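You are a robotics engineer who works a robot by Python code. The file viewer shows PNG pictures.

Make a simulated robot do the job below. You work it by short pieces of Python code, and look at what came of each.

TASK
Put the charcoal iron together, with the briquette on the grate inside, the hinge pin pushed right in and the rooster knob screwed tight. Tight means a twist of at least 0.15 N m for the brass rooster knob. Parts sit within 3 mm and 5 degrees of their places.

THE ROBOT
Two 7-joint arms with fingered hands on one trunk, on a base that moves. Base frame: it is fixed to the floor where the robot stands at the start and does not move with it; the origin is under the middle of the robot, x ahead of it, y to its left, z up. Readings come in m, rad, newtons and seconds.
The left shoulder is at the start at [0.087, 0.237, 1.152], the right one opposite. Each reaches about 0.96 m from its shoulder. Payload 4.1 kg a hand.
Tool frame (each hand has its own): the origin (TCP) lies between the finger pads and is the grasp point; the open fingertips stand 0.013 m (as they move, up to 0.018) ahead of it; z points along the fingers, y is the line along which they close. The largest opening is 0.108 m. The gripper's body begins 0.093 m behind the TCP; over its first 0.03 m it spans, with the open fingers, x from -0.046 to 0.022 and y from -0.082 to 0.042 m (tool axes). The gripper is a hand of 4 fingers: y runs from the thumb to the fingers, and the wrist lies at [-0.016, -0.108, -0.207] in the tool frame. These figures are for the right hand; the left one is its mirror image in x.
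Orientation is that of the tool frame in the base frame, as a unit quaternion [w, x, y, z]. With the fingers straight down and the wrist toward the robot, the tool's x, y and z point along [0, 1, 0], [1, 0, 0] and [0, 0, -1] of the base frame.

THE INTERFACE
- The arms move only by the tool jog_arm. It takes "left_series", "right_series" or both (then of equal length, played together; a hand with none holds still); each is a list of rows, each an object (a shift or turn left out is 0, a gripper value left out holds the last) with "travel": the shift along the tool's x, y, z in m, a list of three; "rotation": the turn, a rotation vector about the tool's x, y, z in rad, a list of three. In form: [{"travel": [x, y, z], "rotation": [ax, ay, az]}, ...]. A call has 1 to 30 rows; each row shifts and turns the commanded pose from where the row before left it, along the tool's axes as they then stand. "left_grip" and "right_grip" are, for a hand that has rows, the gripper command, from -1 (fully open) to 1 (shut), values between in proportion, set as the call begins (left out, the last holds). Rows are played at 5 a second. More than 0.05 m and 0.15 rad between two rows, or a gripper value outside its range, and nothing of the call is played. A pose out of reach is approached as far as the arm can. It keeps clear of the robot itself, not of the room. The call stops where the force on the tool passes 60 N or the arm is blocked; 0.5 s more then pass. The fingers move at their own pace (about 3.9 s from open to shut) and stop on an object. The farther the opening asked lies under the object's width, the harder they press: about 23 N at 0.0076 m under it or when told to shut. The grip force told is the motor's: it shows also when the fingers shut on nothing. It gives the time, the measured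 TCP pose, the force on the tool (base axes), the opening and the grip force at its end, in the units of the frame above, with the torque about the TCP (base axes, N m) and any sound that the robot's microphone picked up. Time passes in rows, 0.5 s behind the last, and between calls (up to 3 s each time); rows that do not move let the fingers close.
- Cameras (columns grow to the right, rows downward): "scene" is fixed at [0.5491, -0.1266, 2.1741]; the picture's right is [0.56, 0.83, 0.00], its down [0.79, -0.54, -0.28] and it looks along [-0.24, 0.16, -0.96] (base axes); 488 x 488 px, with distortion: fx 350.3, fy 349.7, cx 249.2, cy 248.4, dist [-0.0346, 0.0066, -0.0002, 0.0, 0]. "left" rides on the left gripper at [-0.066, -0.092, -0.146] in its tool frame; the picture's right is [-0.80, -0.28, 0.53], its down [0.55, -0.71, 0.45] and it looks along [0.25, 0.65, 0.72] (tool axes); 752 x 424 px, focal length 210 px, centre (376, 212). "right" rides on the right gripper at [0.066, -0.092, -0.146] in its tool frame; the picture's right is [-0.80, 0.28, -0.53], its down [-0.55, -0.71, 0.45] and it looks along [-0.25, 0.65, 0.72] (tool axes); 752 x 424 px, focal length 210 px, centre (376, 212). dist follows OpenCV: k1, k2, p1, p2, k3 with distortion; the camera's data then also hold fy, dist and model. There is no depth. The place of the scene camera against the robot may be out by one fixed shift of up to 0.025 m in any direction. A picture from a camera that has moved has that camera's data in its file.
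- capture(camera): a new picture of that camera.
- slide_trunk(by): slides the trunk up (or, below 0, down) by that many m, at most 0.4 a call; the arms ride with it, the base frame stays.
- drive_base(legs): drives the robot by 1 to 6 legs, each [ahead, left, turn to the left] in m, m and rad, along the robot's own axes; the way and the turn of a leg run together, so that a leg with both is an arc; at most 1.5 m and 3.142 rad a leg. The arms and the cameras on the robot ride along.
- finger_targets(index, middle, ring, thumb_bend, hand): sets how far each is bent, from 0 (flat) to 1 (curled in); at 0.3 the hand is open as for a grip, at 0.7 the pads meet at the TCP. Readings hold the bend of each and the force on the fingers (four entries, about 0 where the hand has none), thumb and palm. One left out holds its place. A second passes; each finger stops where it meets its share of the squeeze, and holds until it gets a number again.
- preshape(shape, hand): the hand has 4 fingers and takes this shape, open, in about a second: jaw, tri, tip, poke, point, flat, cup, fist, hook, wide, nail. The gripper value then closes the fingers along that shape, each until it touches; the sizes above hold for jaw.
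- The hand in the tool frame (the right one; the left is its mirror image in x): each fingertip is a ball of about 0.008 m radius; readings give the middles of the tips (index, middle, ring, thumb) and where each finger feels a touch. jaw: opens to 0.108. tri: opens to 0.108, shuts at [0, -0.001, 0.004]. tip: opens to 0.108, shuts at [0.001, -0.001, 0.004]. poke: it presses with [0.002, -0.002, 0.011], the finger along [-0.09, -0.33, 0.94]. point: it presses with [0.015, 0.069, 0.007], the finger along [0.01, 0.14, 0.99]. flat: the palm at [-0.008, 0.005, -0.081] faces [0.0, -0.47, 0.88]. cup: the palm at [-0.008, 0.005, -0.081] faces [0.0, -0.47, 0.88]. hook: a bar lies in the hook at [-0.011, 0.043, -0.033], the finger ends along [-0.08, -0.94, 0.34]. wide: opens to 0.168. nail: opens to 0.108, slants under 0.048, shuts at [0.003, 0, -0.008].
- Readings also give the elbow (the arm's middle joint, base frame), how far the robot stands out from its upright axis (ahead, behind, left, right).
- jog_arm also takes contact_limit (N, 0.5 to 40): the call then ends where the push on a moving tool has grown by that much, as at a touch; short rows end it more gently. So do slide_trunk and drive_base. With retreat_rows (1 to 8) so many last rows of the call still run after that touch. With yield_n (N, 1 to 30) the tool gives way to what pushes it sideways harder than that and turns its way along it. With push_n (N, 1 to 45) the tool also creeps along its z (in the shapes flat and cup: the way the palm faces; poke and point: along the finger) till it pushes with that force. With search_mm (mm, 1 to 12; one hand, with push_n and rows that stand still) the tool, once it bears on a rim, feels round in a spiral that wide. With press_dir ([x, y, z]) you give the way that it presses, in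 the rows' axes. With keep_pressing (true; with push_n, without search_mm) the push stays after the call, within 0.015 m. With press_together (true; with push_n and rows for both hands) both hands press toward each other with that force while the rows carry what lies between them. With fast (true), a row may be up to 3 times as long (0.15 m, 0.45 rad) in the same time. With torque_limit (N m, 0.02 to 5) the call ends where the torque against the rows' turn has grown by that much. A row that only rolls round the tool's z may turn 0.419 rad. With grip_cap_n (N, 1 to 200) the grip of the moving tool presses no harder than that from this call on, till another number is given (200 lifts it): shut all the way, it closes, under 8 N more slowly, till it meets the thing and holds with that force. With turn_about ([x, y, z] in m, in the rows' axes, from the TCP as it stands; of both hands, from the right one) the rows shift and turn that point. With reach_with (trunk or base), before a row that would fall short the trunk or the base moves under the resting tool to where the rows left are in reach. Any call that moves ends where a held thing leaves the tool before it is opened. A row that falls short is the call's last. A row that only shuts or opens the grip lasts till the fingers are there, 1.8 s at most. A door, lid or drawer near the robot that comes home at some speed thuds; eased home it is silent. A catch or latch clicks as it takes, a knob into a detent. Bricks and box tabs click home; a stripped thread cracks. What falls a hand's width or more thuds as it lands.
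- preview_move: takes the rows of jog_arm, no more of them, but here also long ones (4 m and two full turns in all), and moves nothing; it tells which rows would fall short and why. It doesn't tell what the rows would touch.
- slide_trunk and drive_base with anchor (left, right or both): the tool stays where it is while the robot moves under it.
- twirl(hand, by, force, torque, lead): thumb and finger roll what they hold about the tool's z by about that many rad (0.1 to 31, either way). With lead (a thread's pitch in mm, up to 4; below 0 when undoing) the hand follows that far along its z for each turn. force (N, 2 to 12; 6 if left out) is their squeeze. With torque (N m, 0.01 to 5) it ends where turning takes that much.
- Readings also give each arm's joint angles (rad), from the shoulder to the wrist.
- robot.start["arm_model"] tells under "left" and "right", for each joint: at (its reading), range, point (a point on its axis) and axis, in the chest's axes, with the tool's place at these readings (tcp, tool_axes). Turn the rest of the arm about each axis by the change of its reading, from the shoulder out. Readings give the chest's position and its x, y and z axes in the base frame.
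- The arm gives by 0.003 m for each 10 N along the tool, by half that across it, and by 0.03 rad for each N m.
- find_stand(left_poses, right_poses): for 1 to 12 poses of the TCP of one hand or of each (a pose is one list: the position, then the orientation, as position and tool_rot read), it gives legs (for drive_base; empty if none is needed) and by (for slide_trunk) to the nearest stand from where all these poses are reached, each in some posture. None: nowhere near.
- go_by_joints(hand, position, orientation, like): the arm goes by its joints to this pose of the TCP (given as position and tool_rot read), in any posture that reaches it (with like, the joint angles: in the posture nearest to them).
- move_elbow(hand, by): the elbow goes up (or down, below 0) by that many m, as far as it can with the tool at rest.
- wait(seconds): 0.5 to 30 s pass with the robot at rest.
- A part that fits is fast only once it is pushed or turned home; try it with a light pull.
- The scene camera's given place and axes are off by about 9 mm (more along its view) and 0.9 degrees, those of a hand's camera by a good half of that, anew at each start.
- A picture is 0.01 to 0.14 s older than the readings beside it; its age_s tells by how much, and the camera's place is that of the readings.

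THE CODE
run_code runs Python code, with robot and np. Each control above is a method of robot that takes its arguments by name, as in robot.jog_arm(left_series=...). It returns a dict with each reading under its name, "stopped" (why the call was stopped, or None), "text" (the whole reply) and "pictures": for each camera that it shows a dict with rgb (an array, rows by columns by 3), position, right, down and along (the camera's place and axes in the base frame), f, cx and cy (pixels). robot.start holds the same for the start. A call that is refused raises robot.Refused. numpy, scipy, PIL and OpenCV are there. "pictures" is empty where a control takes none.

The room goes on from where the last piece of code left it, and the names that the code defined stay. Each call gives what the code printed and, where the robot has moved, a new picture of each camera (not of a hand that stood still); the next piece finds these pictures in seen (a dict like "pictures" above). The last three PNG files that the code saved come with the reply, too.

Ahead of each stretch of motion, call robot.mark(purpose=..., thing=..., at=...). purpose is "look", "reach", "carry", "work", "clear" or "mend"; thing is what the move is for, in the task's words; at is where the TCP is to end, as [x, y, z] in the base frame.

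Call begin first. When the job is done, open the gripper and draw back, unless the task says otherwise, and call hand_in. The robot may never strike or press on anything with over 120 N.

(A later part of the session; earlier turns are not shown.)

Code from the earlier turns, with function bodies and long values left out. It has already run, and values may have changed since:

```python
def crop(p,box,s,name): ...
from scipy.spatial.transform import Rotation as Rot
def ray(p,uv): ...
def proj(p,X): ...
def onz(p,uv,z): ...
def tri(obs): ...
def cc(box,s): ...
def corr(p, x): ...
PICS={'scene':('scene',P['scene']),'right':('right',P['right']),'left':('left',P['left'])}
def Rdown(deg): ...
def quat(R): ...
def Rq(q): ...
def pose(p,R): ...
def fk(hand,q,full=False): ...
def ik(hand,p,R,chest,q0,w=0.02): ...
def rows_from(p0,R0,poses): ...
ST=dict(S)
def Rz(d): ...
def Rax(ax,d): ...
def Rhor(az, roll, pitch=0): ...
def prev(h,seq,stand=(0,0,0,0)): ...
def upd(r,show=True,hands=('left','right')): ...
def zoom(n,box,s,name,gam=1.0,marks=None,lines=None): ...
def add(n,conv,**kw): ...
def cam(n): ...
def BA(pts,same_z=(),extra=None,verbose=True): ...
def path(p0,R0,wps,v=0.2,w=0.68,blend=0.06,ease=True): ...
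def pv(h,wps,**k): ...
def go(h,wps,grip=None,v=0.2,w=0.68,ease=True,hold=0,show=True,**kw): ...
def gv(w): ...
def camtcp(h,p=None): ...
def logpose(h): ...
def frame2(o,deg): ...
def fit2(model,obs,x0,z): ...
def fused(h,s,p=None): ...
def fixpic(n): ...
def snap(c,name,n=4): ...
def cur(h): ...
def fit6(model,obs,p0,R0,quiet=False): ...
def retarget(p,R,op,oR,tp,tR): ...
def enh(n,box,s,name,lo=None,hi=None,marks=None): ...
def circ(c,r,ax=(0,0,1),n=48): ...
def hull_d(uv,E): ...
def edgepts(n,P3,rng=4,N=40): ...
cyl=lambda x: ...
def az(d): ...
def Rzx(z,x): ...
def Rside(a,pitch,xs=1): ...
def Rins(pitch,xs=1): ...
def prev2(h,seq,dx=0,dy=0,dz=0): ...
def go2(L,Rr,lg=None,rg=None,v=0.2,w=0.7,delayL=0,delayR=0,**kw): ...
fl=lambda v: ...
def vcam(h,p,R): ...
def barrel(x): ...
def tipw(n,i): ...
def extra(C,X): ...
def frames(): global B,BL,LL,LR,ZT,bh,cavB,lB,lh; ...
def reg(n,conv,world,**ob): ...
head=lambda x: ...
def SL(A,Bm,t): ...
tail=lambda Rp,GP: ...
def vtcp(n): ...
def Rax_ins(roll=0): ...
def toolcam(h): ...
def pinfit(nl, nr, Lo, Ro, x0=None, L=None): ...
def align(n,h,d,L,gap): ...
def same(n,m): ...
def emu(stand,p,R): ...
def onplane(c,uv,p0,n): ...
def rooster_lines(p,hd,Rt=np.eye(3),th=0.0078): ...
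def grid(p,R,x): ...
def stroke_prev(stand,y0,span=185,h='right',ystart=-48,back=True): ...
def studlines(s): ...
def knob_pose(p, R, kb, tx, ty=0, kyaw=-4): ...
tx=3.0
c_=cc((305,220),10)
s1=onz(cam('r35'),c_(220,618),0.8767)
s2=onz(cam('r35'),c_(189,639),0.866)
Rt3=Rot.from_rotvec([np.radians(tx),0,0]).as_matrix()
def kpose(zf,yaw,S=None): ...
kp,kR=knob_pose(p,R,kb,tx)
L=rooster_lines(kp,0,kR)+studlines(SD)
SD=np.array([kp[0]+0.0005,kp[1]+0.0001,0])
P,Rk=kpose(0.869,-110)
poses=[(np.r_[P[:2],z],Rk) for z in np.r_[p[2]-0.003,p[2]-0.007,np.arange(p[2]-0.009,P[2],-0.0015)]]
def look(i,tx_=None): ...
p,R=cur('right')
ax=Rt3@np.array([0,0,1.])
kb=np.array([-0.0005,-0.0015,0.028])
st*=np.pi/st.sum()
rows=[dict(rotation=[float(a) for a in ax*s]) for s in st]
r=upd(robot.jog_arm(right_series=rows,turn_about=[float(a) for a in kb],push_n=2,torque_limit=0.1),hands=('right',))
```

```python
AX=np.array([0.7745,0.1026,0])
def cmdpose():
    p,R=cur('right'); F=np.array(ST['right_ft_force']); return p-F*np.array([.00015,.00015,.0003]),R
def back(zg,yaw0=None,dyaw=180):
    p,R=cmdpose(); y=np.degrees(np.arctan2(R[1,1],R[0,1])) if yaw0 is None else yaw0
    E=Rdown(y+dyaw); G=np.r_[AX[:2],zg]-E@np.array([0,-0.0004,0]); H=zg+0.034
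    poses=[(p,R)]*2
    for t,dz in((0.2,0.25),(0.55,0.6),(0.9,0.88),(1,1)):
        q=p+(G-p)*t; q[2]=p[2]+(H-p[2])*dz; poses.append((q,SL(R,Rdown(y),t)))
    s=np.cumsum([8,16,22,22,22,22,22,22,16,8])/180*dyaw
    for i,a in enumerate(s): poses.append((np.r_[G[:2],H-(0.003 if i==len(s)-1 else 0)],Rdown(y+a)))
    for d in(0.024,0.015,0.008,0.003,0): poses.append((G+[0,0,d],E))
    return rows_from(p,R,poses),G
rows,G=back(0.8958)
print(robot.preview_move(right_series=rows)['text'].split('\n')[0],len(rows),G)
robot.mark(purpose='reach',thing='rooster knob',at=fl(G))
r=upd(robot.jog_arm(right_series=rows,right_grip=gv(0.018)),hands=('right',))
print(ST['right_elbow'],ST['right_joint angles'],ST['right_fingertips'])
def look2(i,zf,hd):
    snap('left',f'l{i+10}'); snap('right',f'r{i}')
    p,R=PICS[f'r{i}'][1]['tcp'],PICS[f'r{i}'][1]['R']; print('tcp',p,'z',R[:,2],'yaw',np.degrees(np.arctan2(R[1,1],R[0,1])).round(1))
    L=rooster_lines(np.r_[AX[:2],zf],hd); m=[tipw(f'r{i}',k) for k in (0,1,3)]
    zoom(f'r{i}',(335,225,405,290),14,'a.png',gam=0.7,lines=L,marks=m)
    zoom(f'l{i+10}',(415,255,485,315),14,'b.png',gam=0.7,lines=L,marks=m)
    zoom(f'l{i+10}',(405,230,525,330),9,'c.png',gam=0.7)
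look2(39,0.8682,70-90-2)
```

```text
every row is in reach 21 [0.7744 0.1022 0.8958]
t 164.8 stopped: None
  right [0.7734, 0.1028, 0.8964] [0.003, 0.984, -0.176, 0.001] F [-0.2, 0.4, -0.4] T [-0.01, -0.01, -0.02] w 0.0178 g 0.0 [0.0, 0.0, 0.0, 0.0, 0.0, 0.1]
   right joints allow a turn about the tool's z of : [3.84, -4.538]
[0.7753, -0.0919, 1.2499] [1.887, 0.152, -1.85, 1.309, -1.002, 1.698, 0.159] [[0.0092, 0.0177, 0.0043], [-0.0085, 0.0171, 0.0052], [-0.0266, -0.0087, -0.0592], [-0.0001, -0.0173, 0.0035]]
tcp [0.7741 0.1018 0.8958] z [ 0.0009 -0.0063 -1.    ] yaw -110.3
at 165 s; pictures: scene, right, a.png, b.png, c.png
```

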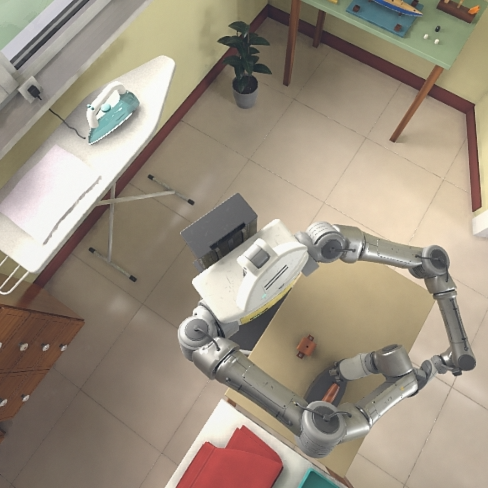

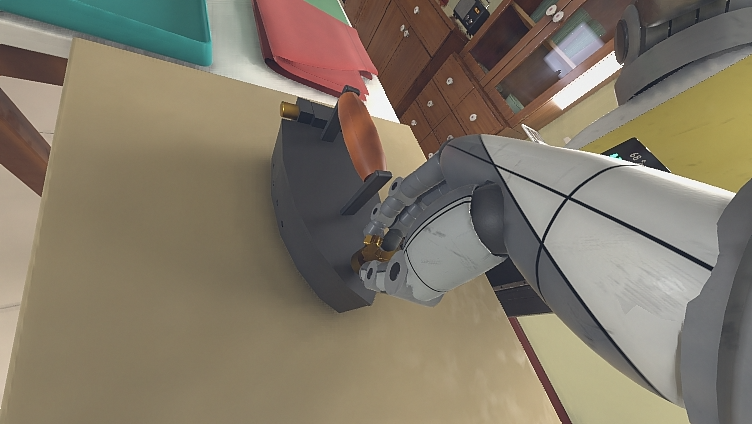

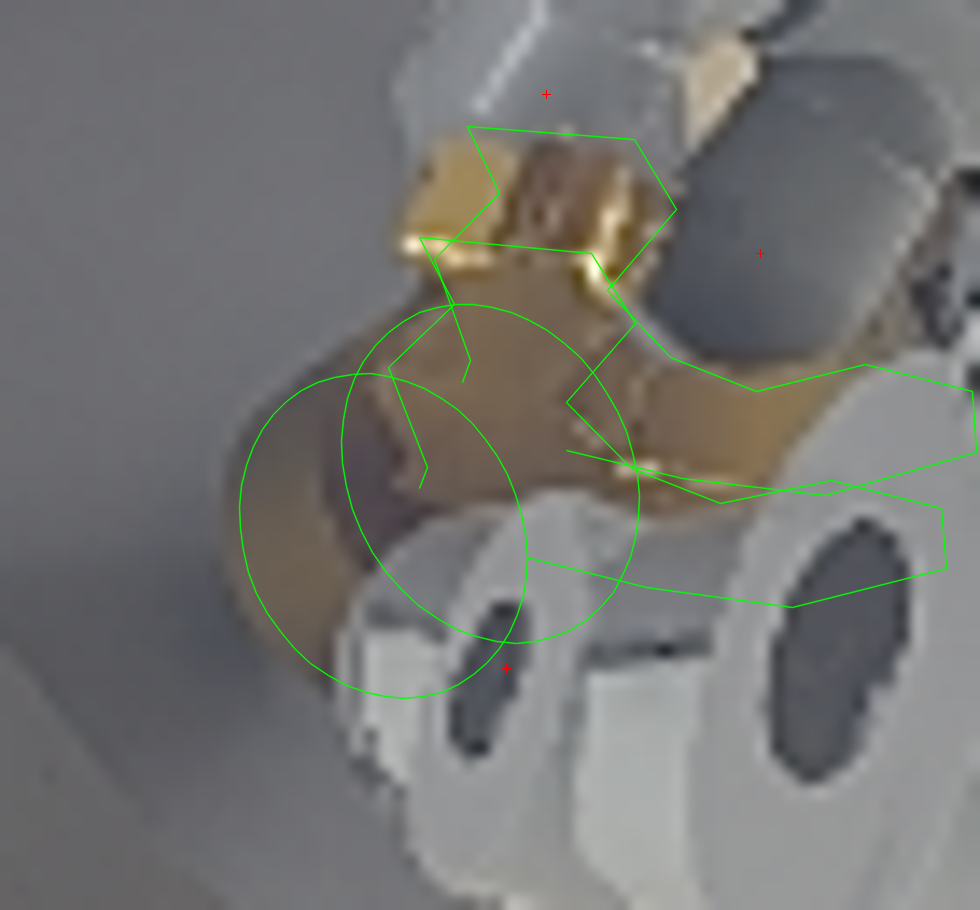

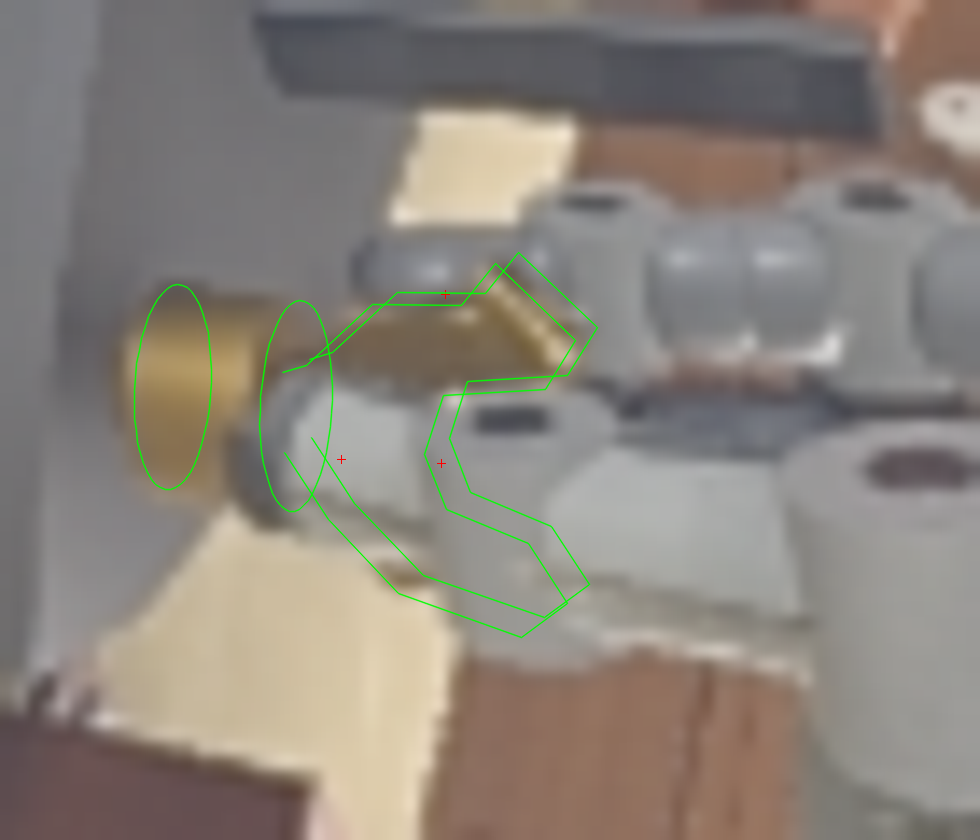

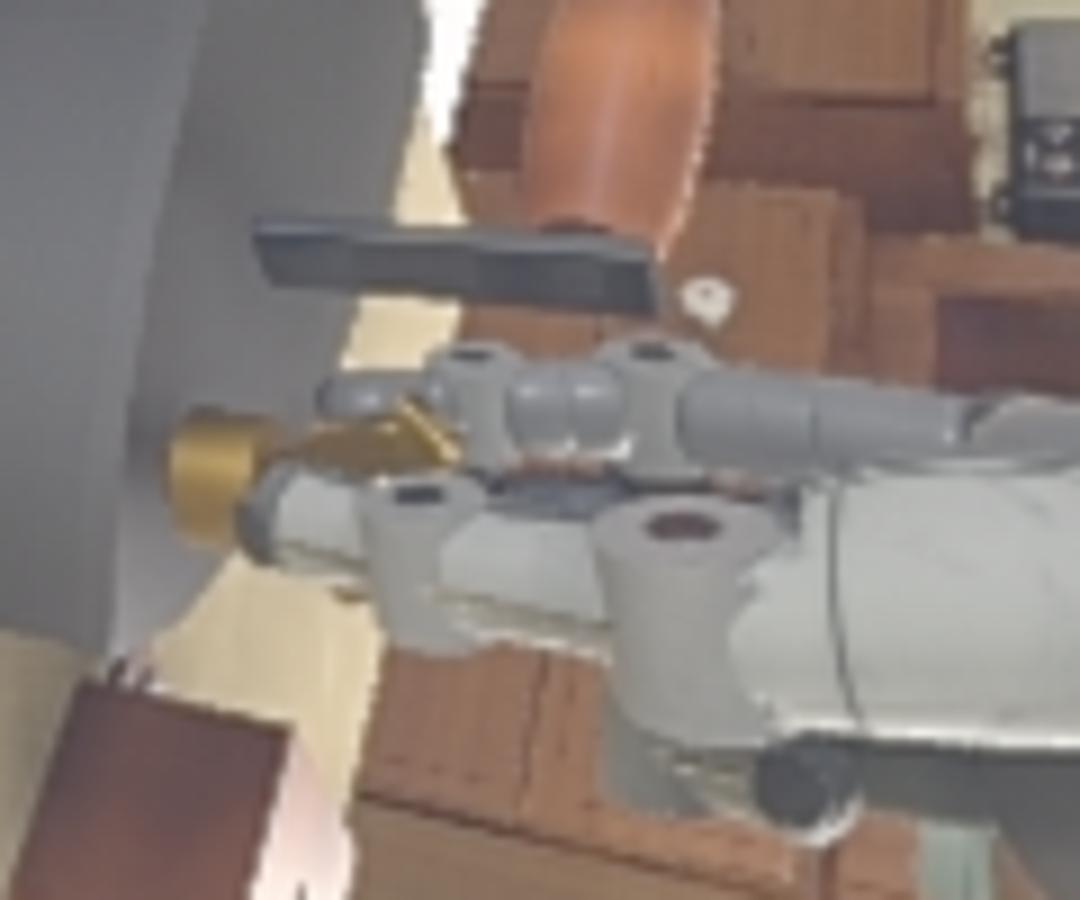

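```python
def grip_turn(cap=14,tl=0.1,step=0.2,total=np.pi):
    p,R=cur('right'); robot.mark(purpose='work',thing='rooster knob',at=fl(p))
    r=upd(robot.jog_arm(right_series=[{}]*3,right_grip=1.0,grip_cap_n=cap),hands=('right',))
    print(ST['right_fingertips'])
    F=R.T@np.array(r['right_mean force']); d=np.clip(F*0.00018,-0.001,0.001); d[2]=0; print('F tool',F)
    n=int(np.ceil(total/step)); st=np.r_[0.35,0.7,np.ones(n-1),0.45]; st*=total/st.sum()
    rows=[dict(rotation=[0,0,float(s)]) for s in st]; rows[0]['travel']=[float(a) for a in d]
    r=upd(robot.jog_arm(right_series=rows,push_n=2,torque_limit=tl),hands=('right',))
    print(ST['right_fingertips']); return r
r=grip_turn()
p,R=cur('right'); y=np.degrees(np.arctan2(R[1,1],R[0,1]))
look2(40,0.8675,y+90-2)
```

```text
t 166.7 stopped: None
  right [0.7735, 0.103, 0.8964] [0.003, 0.984, -0.176, 0.001] F [-0.1, -0.3, -1.0] T [-0.04, 0.04, 0.05] w 0.0035 g 14.4 [5.8, 6.0, 0.1, 0.0, 12.3, 0.0]
   left_mean force : [-0.06, 0.02, -0.16]
   right_mean force : [0.08, 0.15, 0.21]
   right_touch : [[0.0084, 0.0024, 0.0049], [-0.0089, 0.0031, 0.0043], None, [0.0015, -0.0046, 0.003]]
   right joints allow a turn about the tool's z of : [3.84, -4.538]
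[[0.0091, 0.0078, 0.0038], [-0.0099, 0.0081, 0.0035], [-0.0268, -0.0076, -0.0686], [0.0013, -0.0108, 0.0026]]
F tool [ 0.0237 -0.1673 -0.2109]
t 170.8 stopped: None
  right [0.7745, 0.1046, 0.8941] [0.0, 0.175, 0.985, 0.002] F [0.6, 5.1, 3.3] T [0.02, 0.0, 0.01] w 0.0035 g 14.0 [7.6, 8.0, 0.0, 0.1, 11.2, 0.0]
   right_touch : [[0.0087, 0.004, 0.0042], [-0.01, 0.0027, 0.0045], None, [0.0015, -0.005, 0.0025]]
   right joints allow a turn about the tool's z of : [0.524, -6.283]
[[0.0094, 0.0094, 0.0043], [-0.0099, 0.0081, 0.0035], [-0.0282, -0.0045, -0.0711], [0.0011, -0.0098, 0.0029]]
tcp [0.7748 0.1034 0.8939] z [ 0.0007  0.0039 -1.    ] yaw 69.9
at 171 s; pictures: scene, right, a.png, b.png, c.png
```

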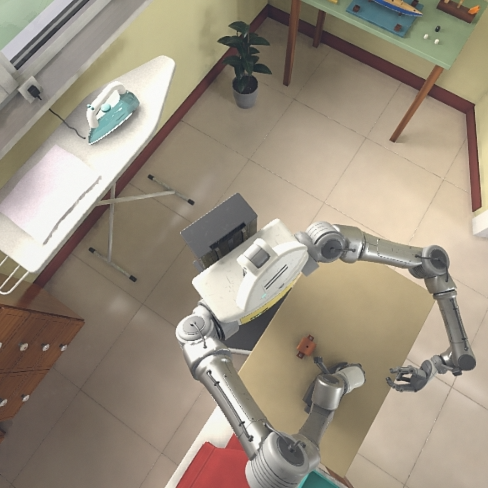

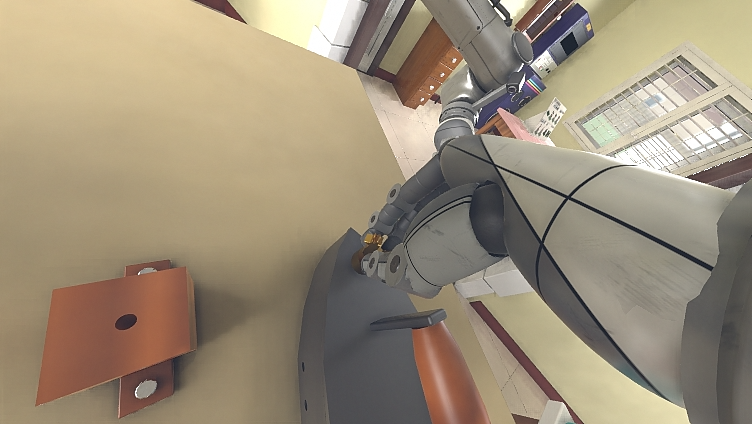

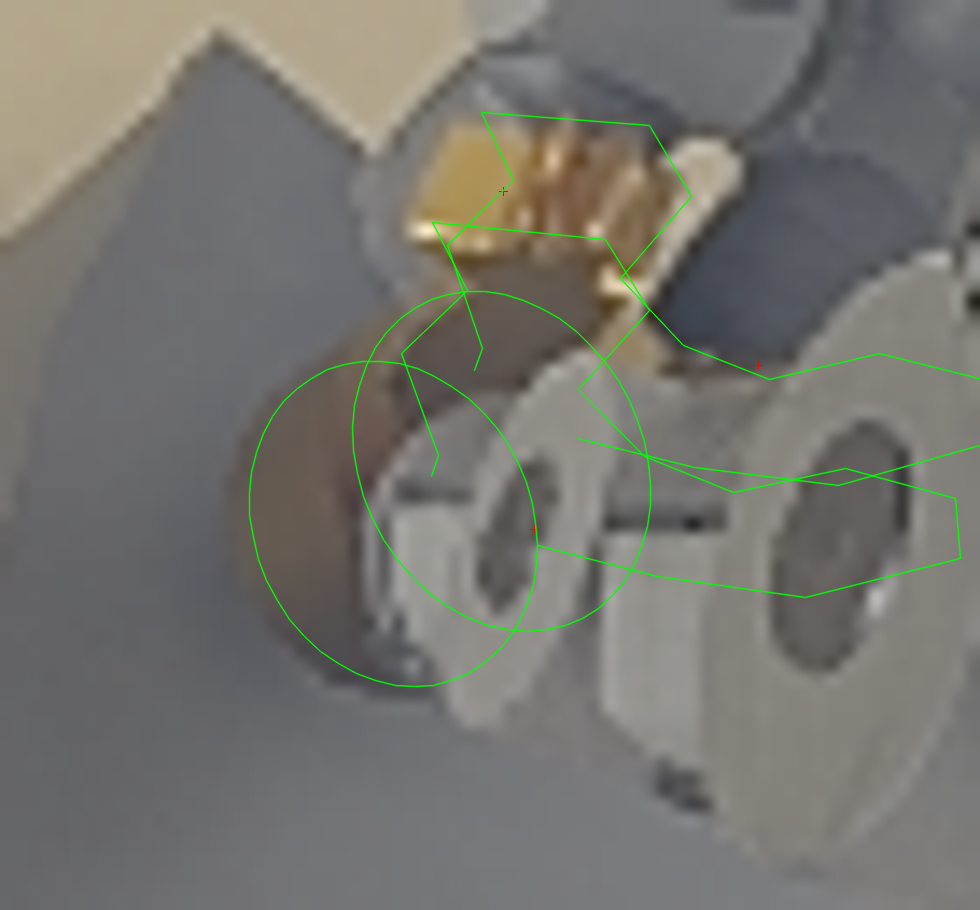

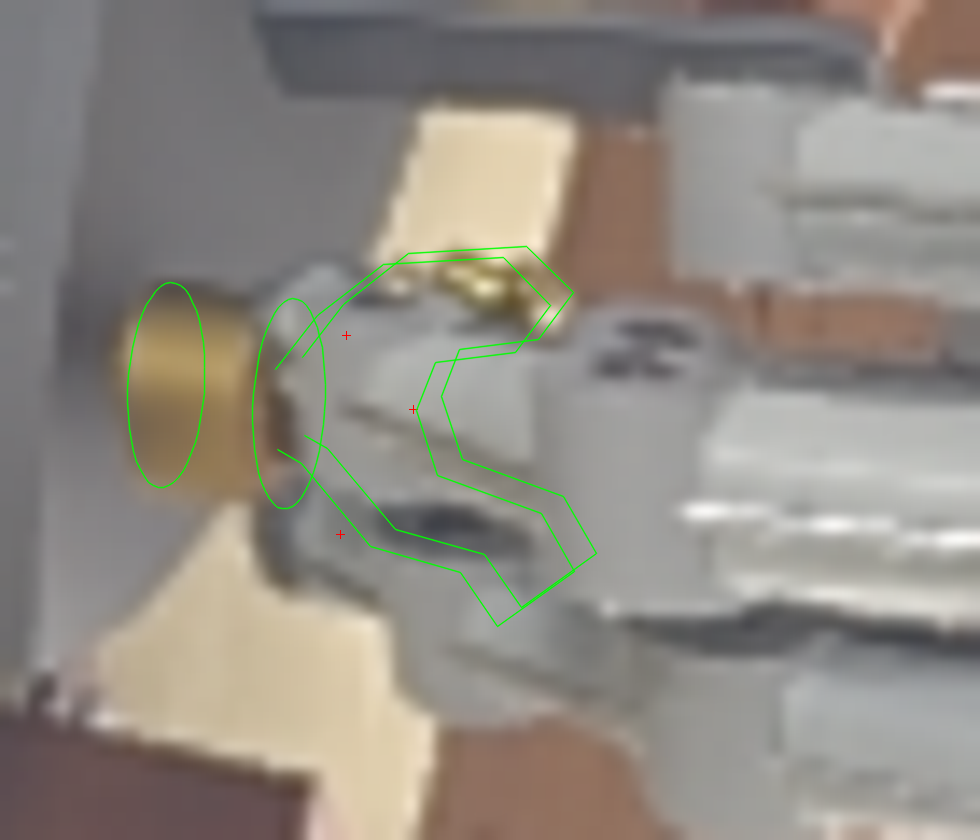

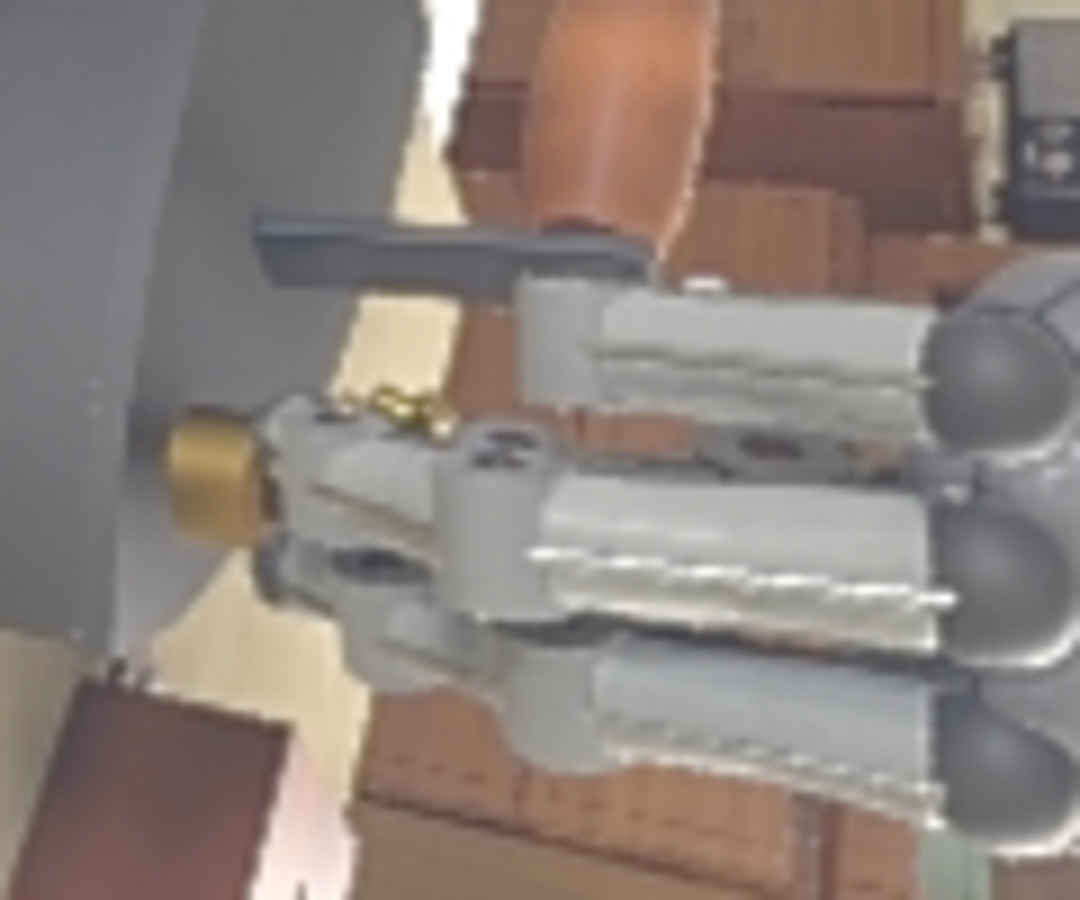

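```python
def footedge(n):
    a=PICS[n][1]['rgb'].astype(float); out=[]
    for rws in((279,283),(286,289)):
        b=a[rws[0]:rws[1],417:431].mean(0); lum=b[:,0]; c=b[:,0]-b[:,2]
        lo,hi=c[:2].mean(),c[-3:].mean(); out.append(431-((c-lo)/(hi-lo)).sum())
    return np.round(out,2)
for n in('l47','l48','l49','l50'): print(n,footedge(n))
print(proj(cam('l50'),np.array([[.78,.112,.866],[.78,.112,.867]])))
rows,G=back(0.8950)
robot.mark(purpose='reach',thing='rooster knob',at=fl(G))
r=upd(robot.jog_arm(right_series=rows,right_grip=gv(0.018)),hands=('right',))
look2(41,0.8675,158)
print(footedge('l51'))
```

```text
l47 [424.53 424.9 ]
l48 [423.88 424.92]
l49 [424.25 424.11]
l50 [423.82 424.91]
[[423.0572 282.5225]
 [423.7004 282.6205]]
t 177.1 stopped: None
  right [0.7726, 0.1014, 0.8976] [0.004, 0.985, -0.174, 0.001] F [-0.4, -0.5, 0.2] T [0.03, 0.05, 0.01] w 0.0184 g 0.0 [0.0, 0.0, 0.0, 0.0, 0.0, 0.0]
   right joints allow a turn about the tool's z of : [3.665, -4.014]
tcp [0.7733 0.1012 0.8966] z [ 0.0006 -0.0082 -1.    ] yaw -110.0
[424.11 424.34]
at 177 s; pictures: scene, right, a.png, b.png, c.png
```

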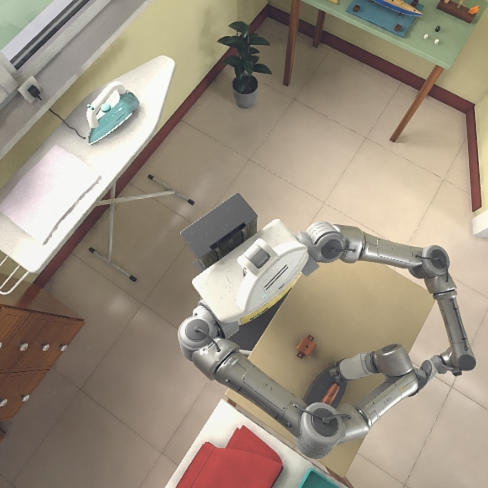

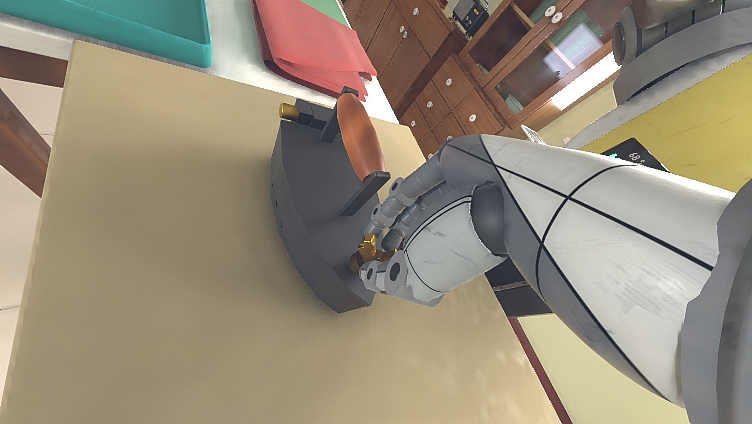

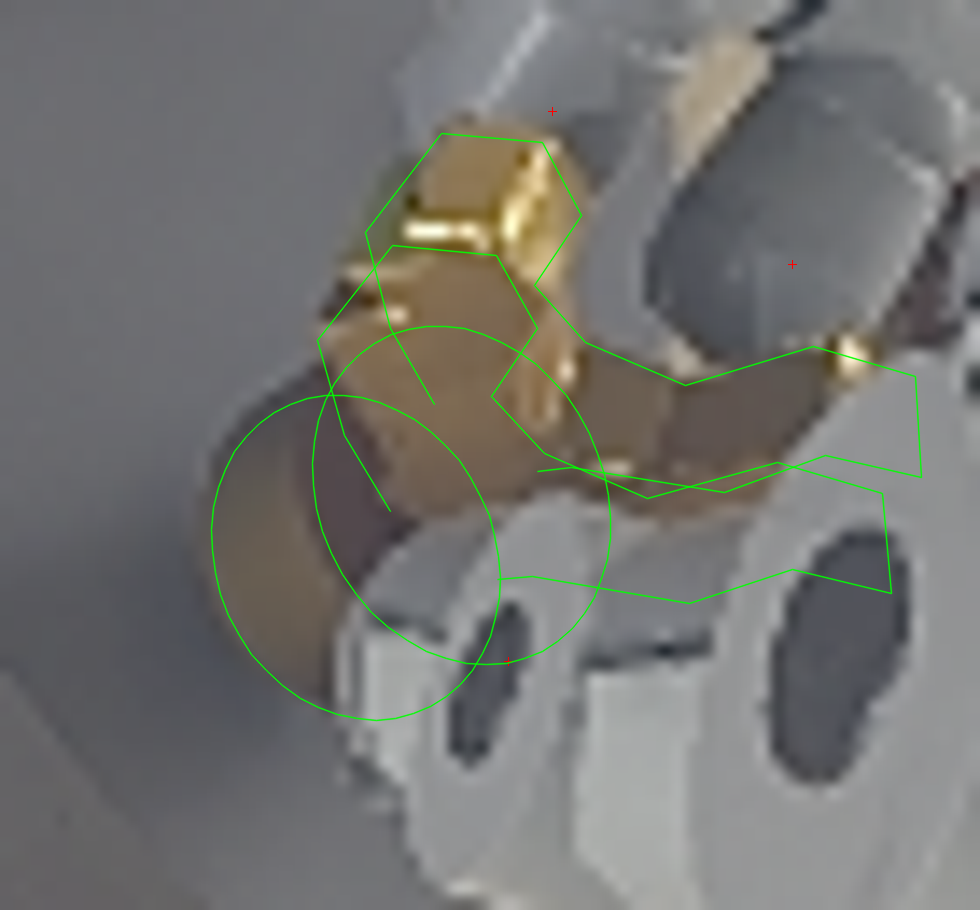

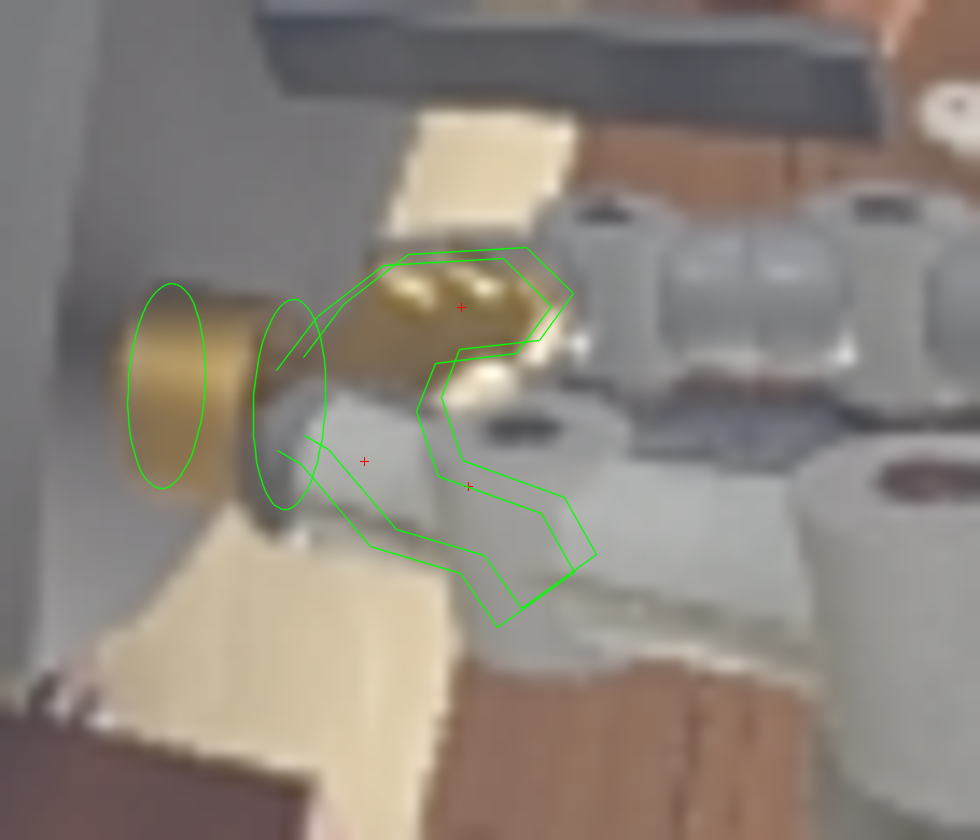

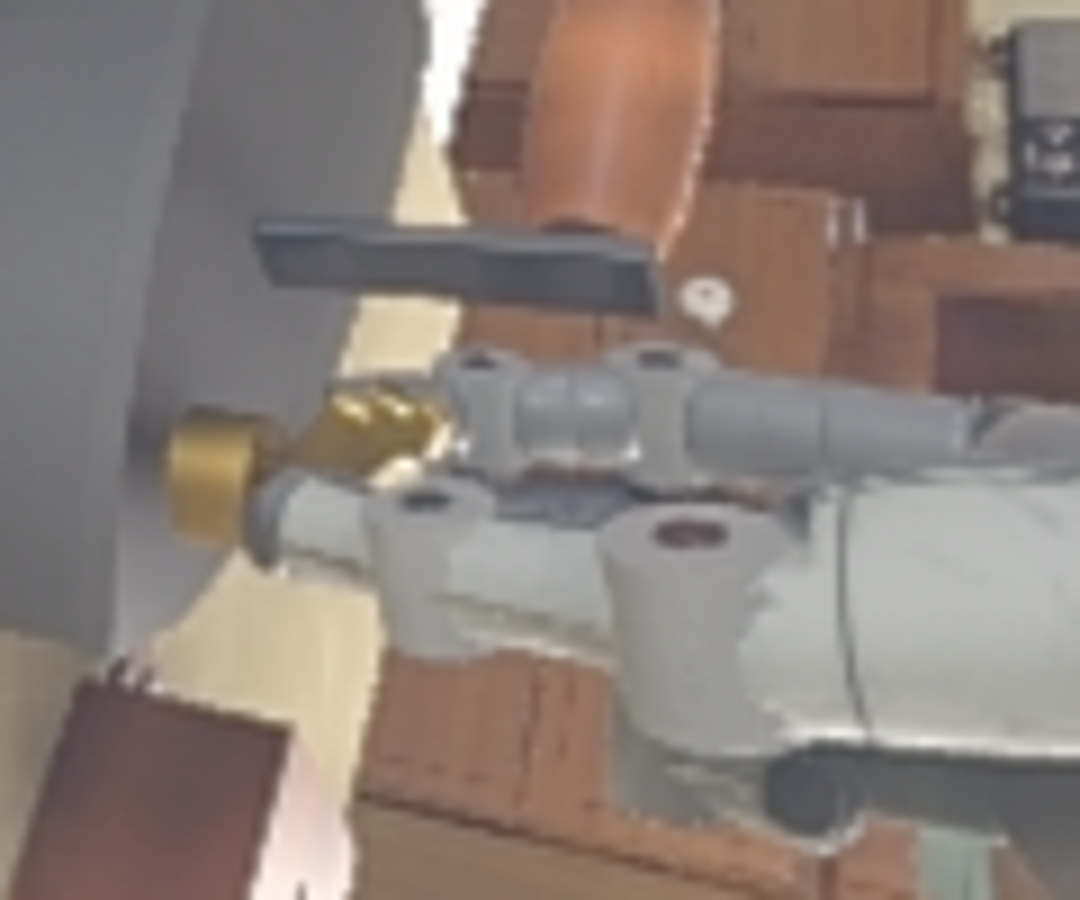

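```python
def grip_turn(G,cap=14,tl=0.1,step=0.2,total=np.pi):
    p,R=cur('right'); robot.mark(purpose='work',thing='rooster knob',at=fl(G))
    d0=R.T@(G-p)*0.8
    r=upd(robot.jog_arm(right_series=[dict(travel=[float(a) for a in d0])]+[{}]*4,right_grip=1.0,grip_cap_n=cap),hands=('right',))
    print(ST['right_fingertips'])
    if ST['right_gripper_force']<0.7*cap or ST['right_grip_width']>0.007: print('grip not as expected'); return r
    F=R.T@np.array(r['right_ft_force']); d=np.clip(F*0.00015,-0.001,0.001); d[2]=0; print('F tool',F)
    n=int(np.ceil(total/step)); st=np.r_[0.35,0.7,np.ones(n-1),0.45]; st*=total/st.sum()
    rows=[dict(rotation=[0,0,float(s)]) for s in st]; rows[0]['travel']=[float(a) for a in d]
    r=upd(robot.jog_arm(right_series=rows,push_n=1.5,torque_limit=tl,turn_about=[-0.0002,-0.0005,0]),hands=('right',))
    print(ST['right_fingertips']); return r
r=grip_turn(G)
p,R=cur('right'); y=np.degrees(np.arctan2(R[1,1],R[0,1]))
look2(42,0.867,y-90-2); print(footedge('l52'))
```

```text
t 178.6 stopped: None
  right [0.7732, 0.1026, 0.895] [0.004, 0.985, -0.174, 0.001] F [0.0, -0.9, -0.5] T [0.01, 0.04, -0.02] w 0.0038 g 13.7 [7.2, 5.9, 0.0, 0.1, 12.1, 0.0]
   left_mean force : [0.0, 0.13, -0.07]
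   right_mean force : [-0.06, -0.75, 0.32]
   right_touch : [[0.0103, 0.0029, 0.004], [-0.0099, 0.0026, 0.0042], None, [0.0017, -0.0053, 0.0028]]
   right joints allow a turn about the tool's z of : [3.665, -4.014]
[[0.0099, 0.0095, 0.004], [-0.0104, 0.0079, 0.0042], [-0.0277, -0.0061, -0.0653], [0.0018, -0.011, 0.0029]]
F tool [0.3067 0.8417 0.5074]
t 182.7 stopped: None
  right [0.7738, 0.1035, 0.8946] [-0.001, 0.175, 0.985, -0.001] F [0.4, 2.4, 0.6] T [0.04, -0.03, 0.03] w 0.003 g 14.3 [7.4, 7.6, 0.1, 0.1, 12.2, 0.1]
   right_touch : [[0.0101, 0.0036, 0.004], [-0.0092, 0.0028, 0.0052], None, [0.001, -0.0053, 0.0028]]
   right joints allow a turn about the tool's z of : [0.524, -6.283]
[[0.01, 0.008, 0.0042], [-0.0092, 0.0097, 0.0047], [-0.027, -0.0033, -0.0715], [0.0018, -0.011, 0.0029]]
tcp [0.7745 0.1035 0.8938] z [-0.0023 -0.0016 -1.    ] yaw 69.9
[423.59 424.31]
at 183 s; pictures: scene, right, a.png, b.png, c.png
```

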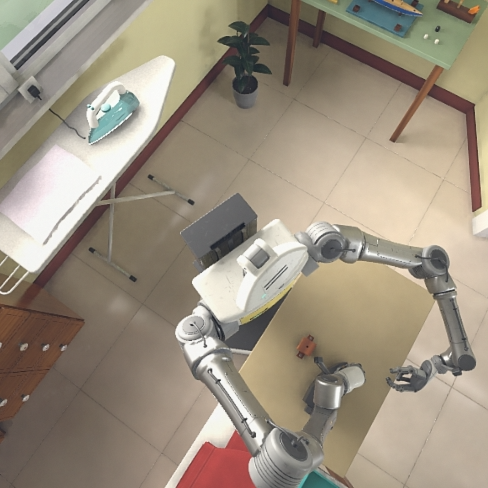

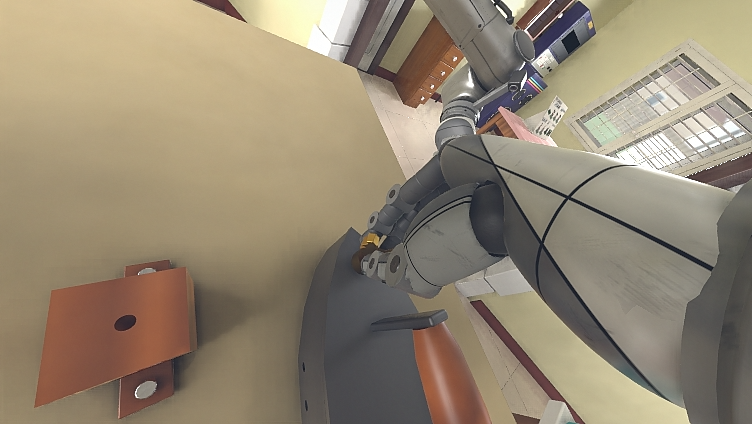

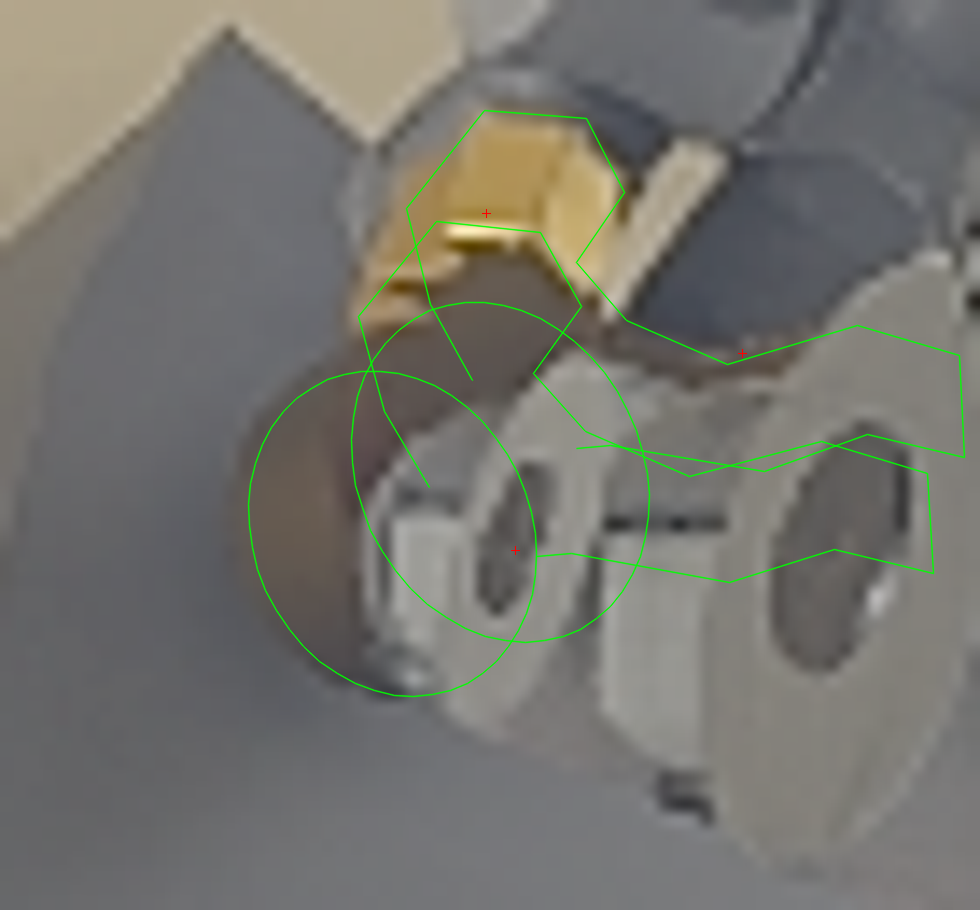

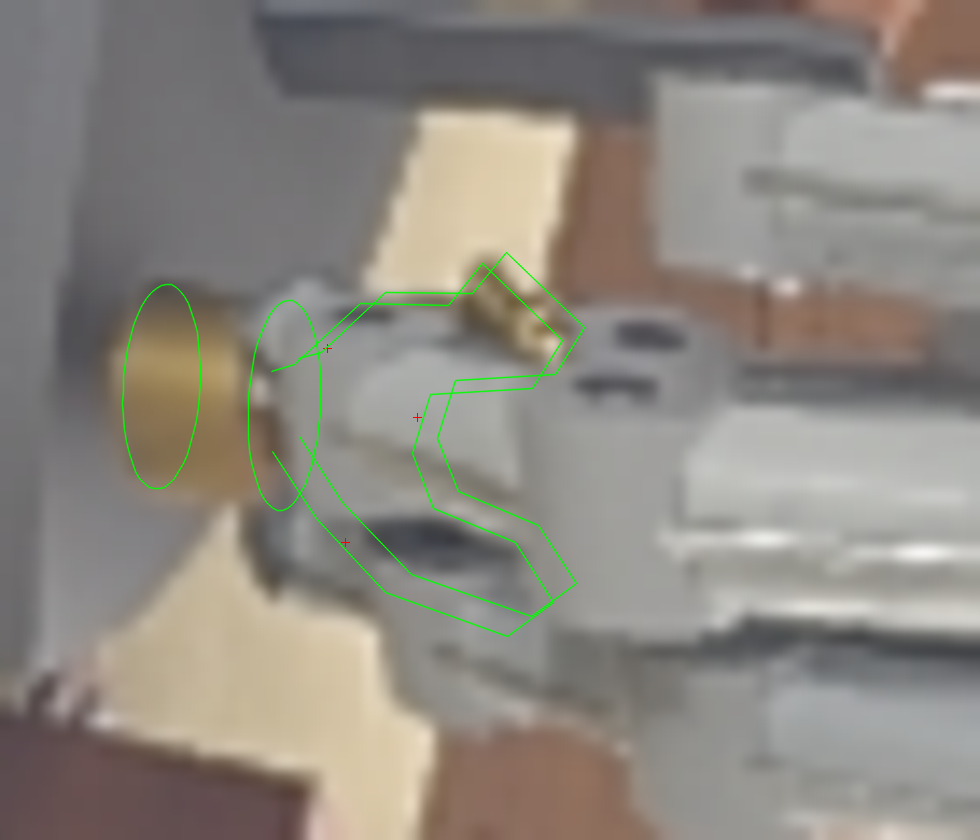

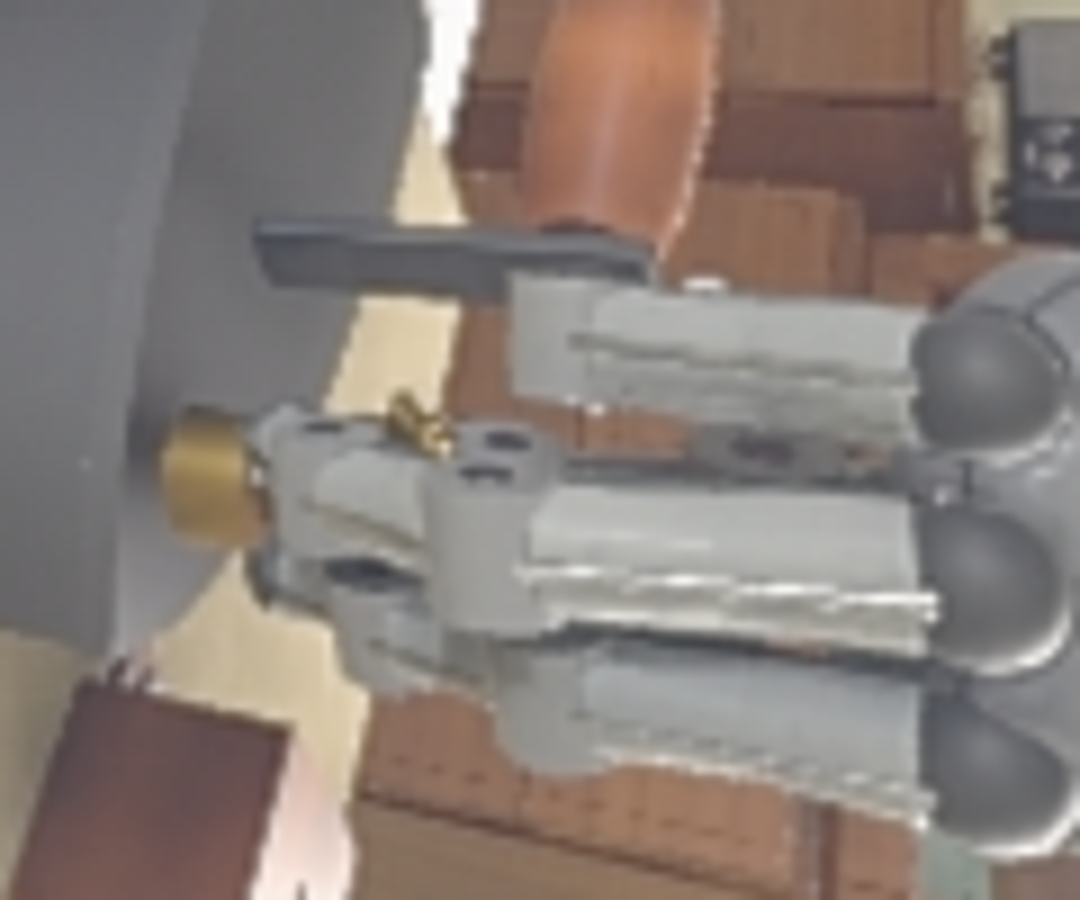

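```python
def cycle(zg):
    rows,G=back(zg,)
    robot.mark(purpose='reach',thing='rooster knob',at=fl(G))
    r=upd(robot.jog_arm(right_series=rows,right_grip=gv(0.018)),hands=('right',))
    p,R=cur('right'); print('arrive err',p-G)
    if r['stopped'] or max(ST['right_finger forces'])>0.6 or np.linalg.norm(p-G)>0.003: print('check'); return r,G
    return grip_turn(G),G
r,G=cycle(0.8943)
p,R=cur('right'); y=np.degrees(np.arctan2(R[1,1],R[0,1]))
look2(43,0.8665,y+90-2); print(footedge('l53'))
```

```text
t 188.2 stopped: None
  right [0.7741, 0.1029, 0.8946] [0.003, 0.985, -0.174, 0.001] F [-1.0, 0.1, -0.2] T [-0.01, -0.01, -0.02] w 0.0175 g 0.0 [0.1, 0.1, 0.0, 0.0, 0.0, 0.0]
   right joints allow a turn about the tool's z of : [3.665, -4.363]
arrive err [-0.0001 -0.0003 -0.0011]
t 190.5 stopped: None
  right [0.7727, 0.1028, 0.8954] [0.003, 0.985, -0.174, 0.001] F [-1.2, -1.5, 0.7] T [0.01, -0.01, 0.03] w 0.0045 g 13.7 [6.5, 6.7, 0.1, 0.0, 11.1, 0.1]
   left_mean force : [-0.05, 0.14, -0.07]
   right_mean force : [-1.54, -1.38, -0.12]
   right_touch : [[0.0101, 0.0024, 0.004], [-0.0089, 0.0043, 0.0039], None, [0.0014, -0.0051, 0.0032]]
   right joints allow a turn about the tool's z of : [3.665, -4.363]
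[[0.0099, 0.0082, 0.0041], [-0.0092, 0.0085, 0.0032], [-0.0273, -0.004, -0.0705], [0.001, -0.0095, 0.0036]]
F tool [-0.6114  1.8242 -0.6917]
t 194.6 stopped: None
  right [0.7752, 0.105, 0.8954] [0.0, 0.175, 0.985, -0.003] F [-0.4, 0.5, 1.5] T [0.06, 0.0, 0.0] w 0.0051 g 13.6 [6.0, 7.0, 0.0, 0.0, 12.4, 0.1]
   right_touch : [[0.0088, 0.0035, 0.0037], [-0.0087, 0.0028, 0.0042], None, [0.0009, -0.0048, 0.0018]]
   right joints allow a turn about the tool's z of : [0.524, -6.283]
[[0.0086, 0.0084, 0.0036], [-0.0092, 0.0077, 0.0041], [-0.0273, -0.004, -0.0705], [0.0007, -0.0112, 0.0027]]
tcp [0.7748 0.1042 0.8935] z [-0.001  -0.0059 -1.    ] yaw 69.9
[422.89 423.91]
at 195 s; pictures: scene, a.png, b.png, c.png
```

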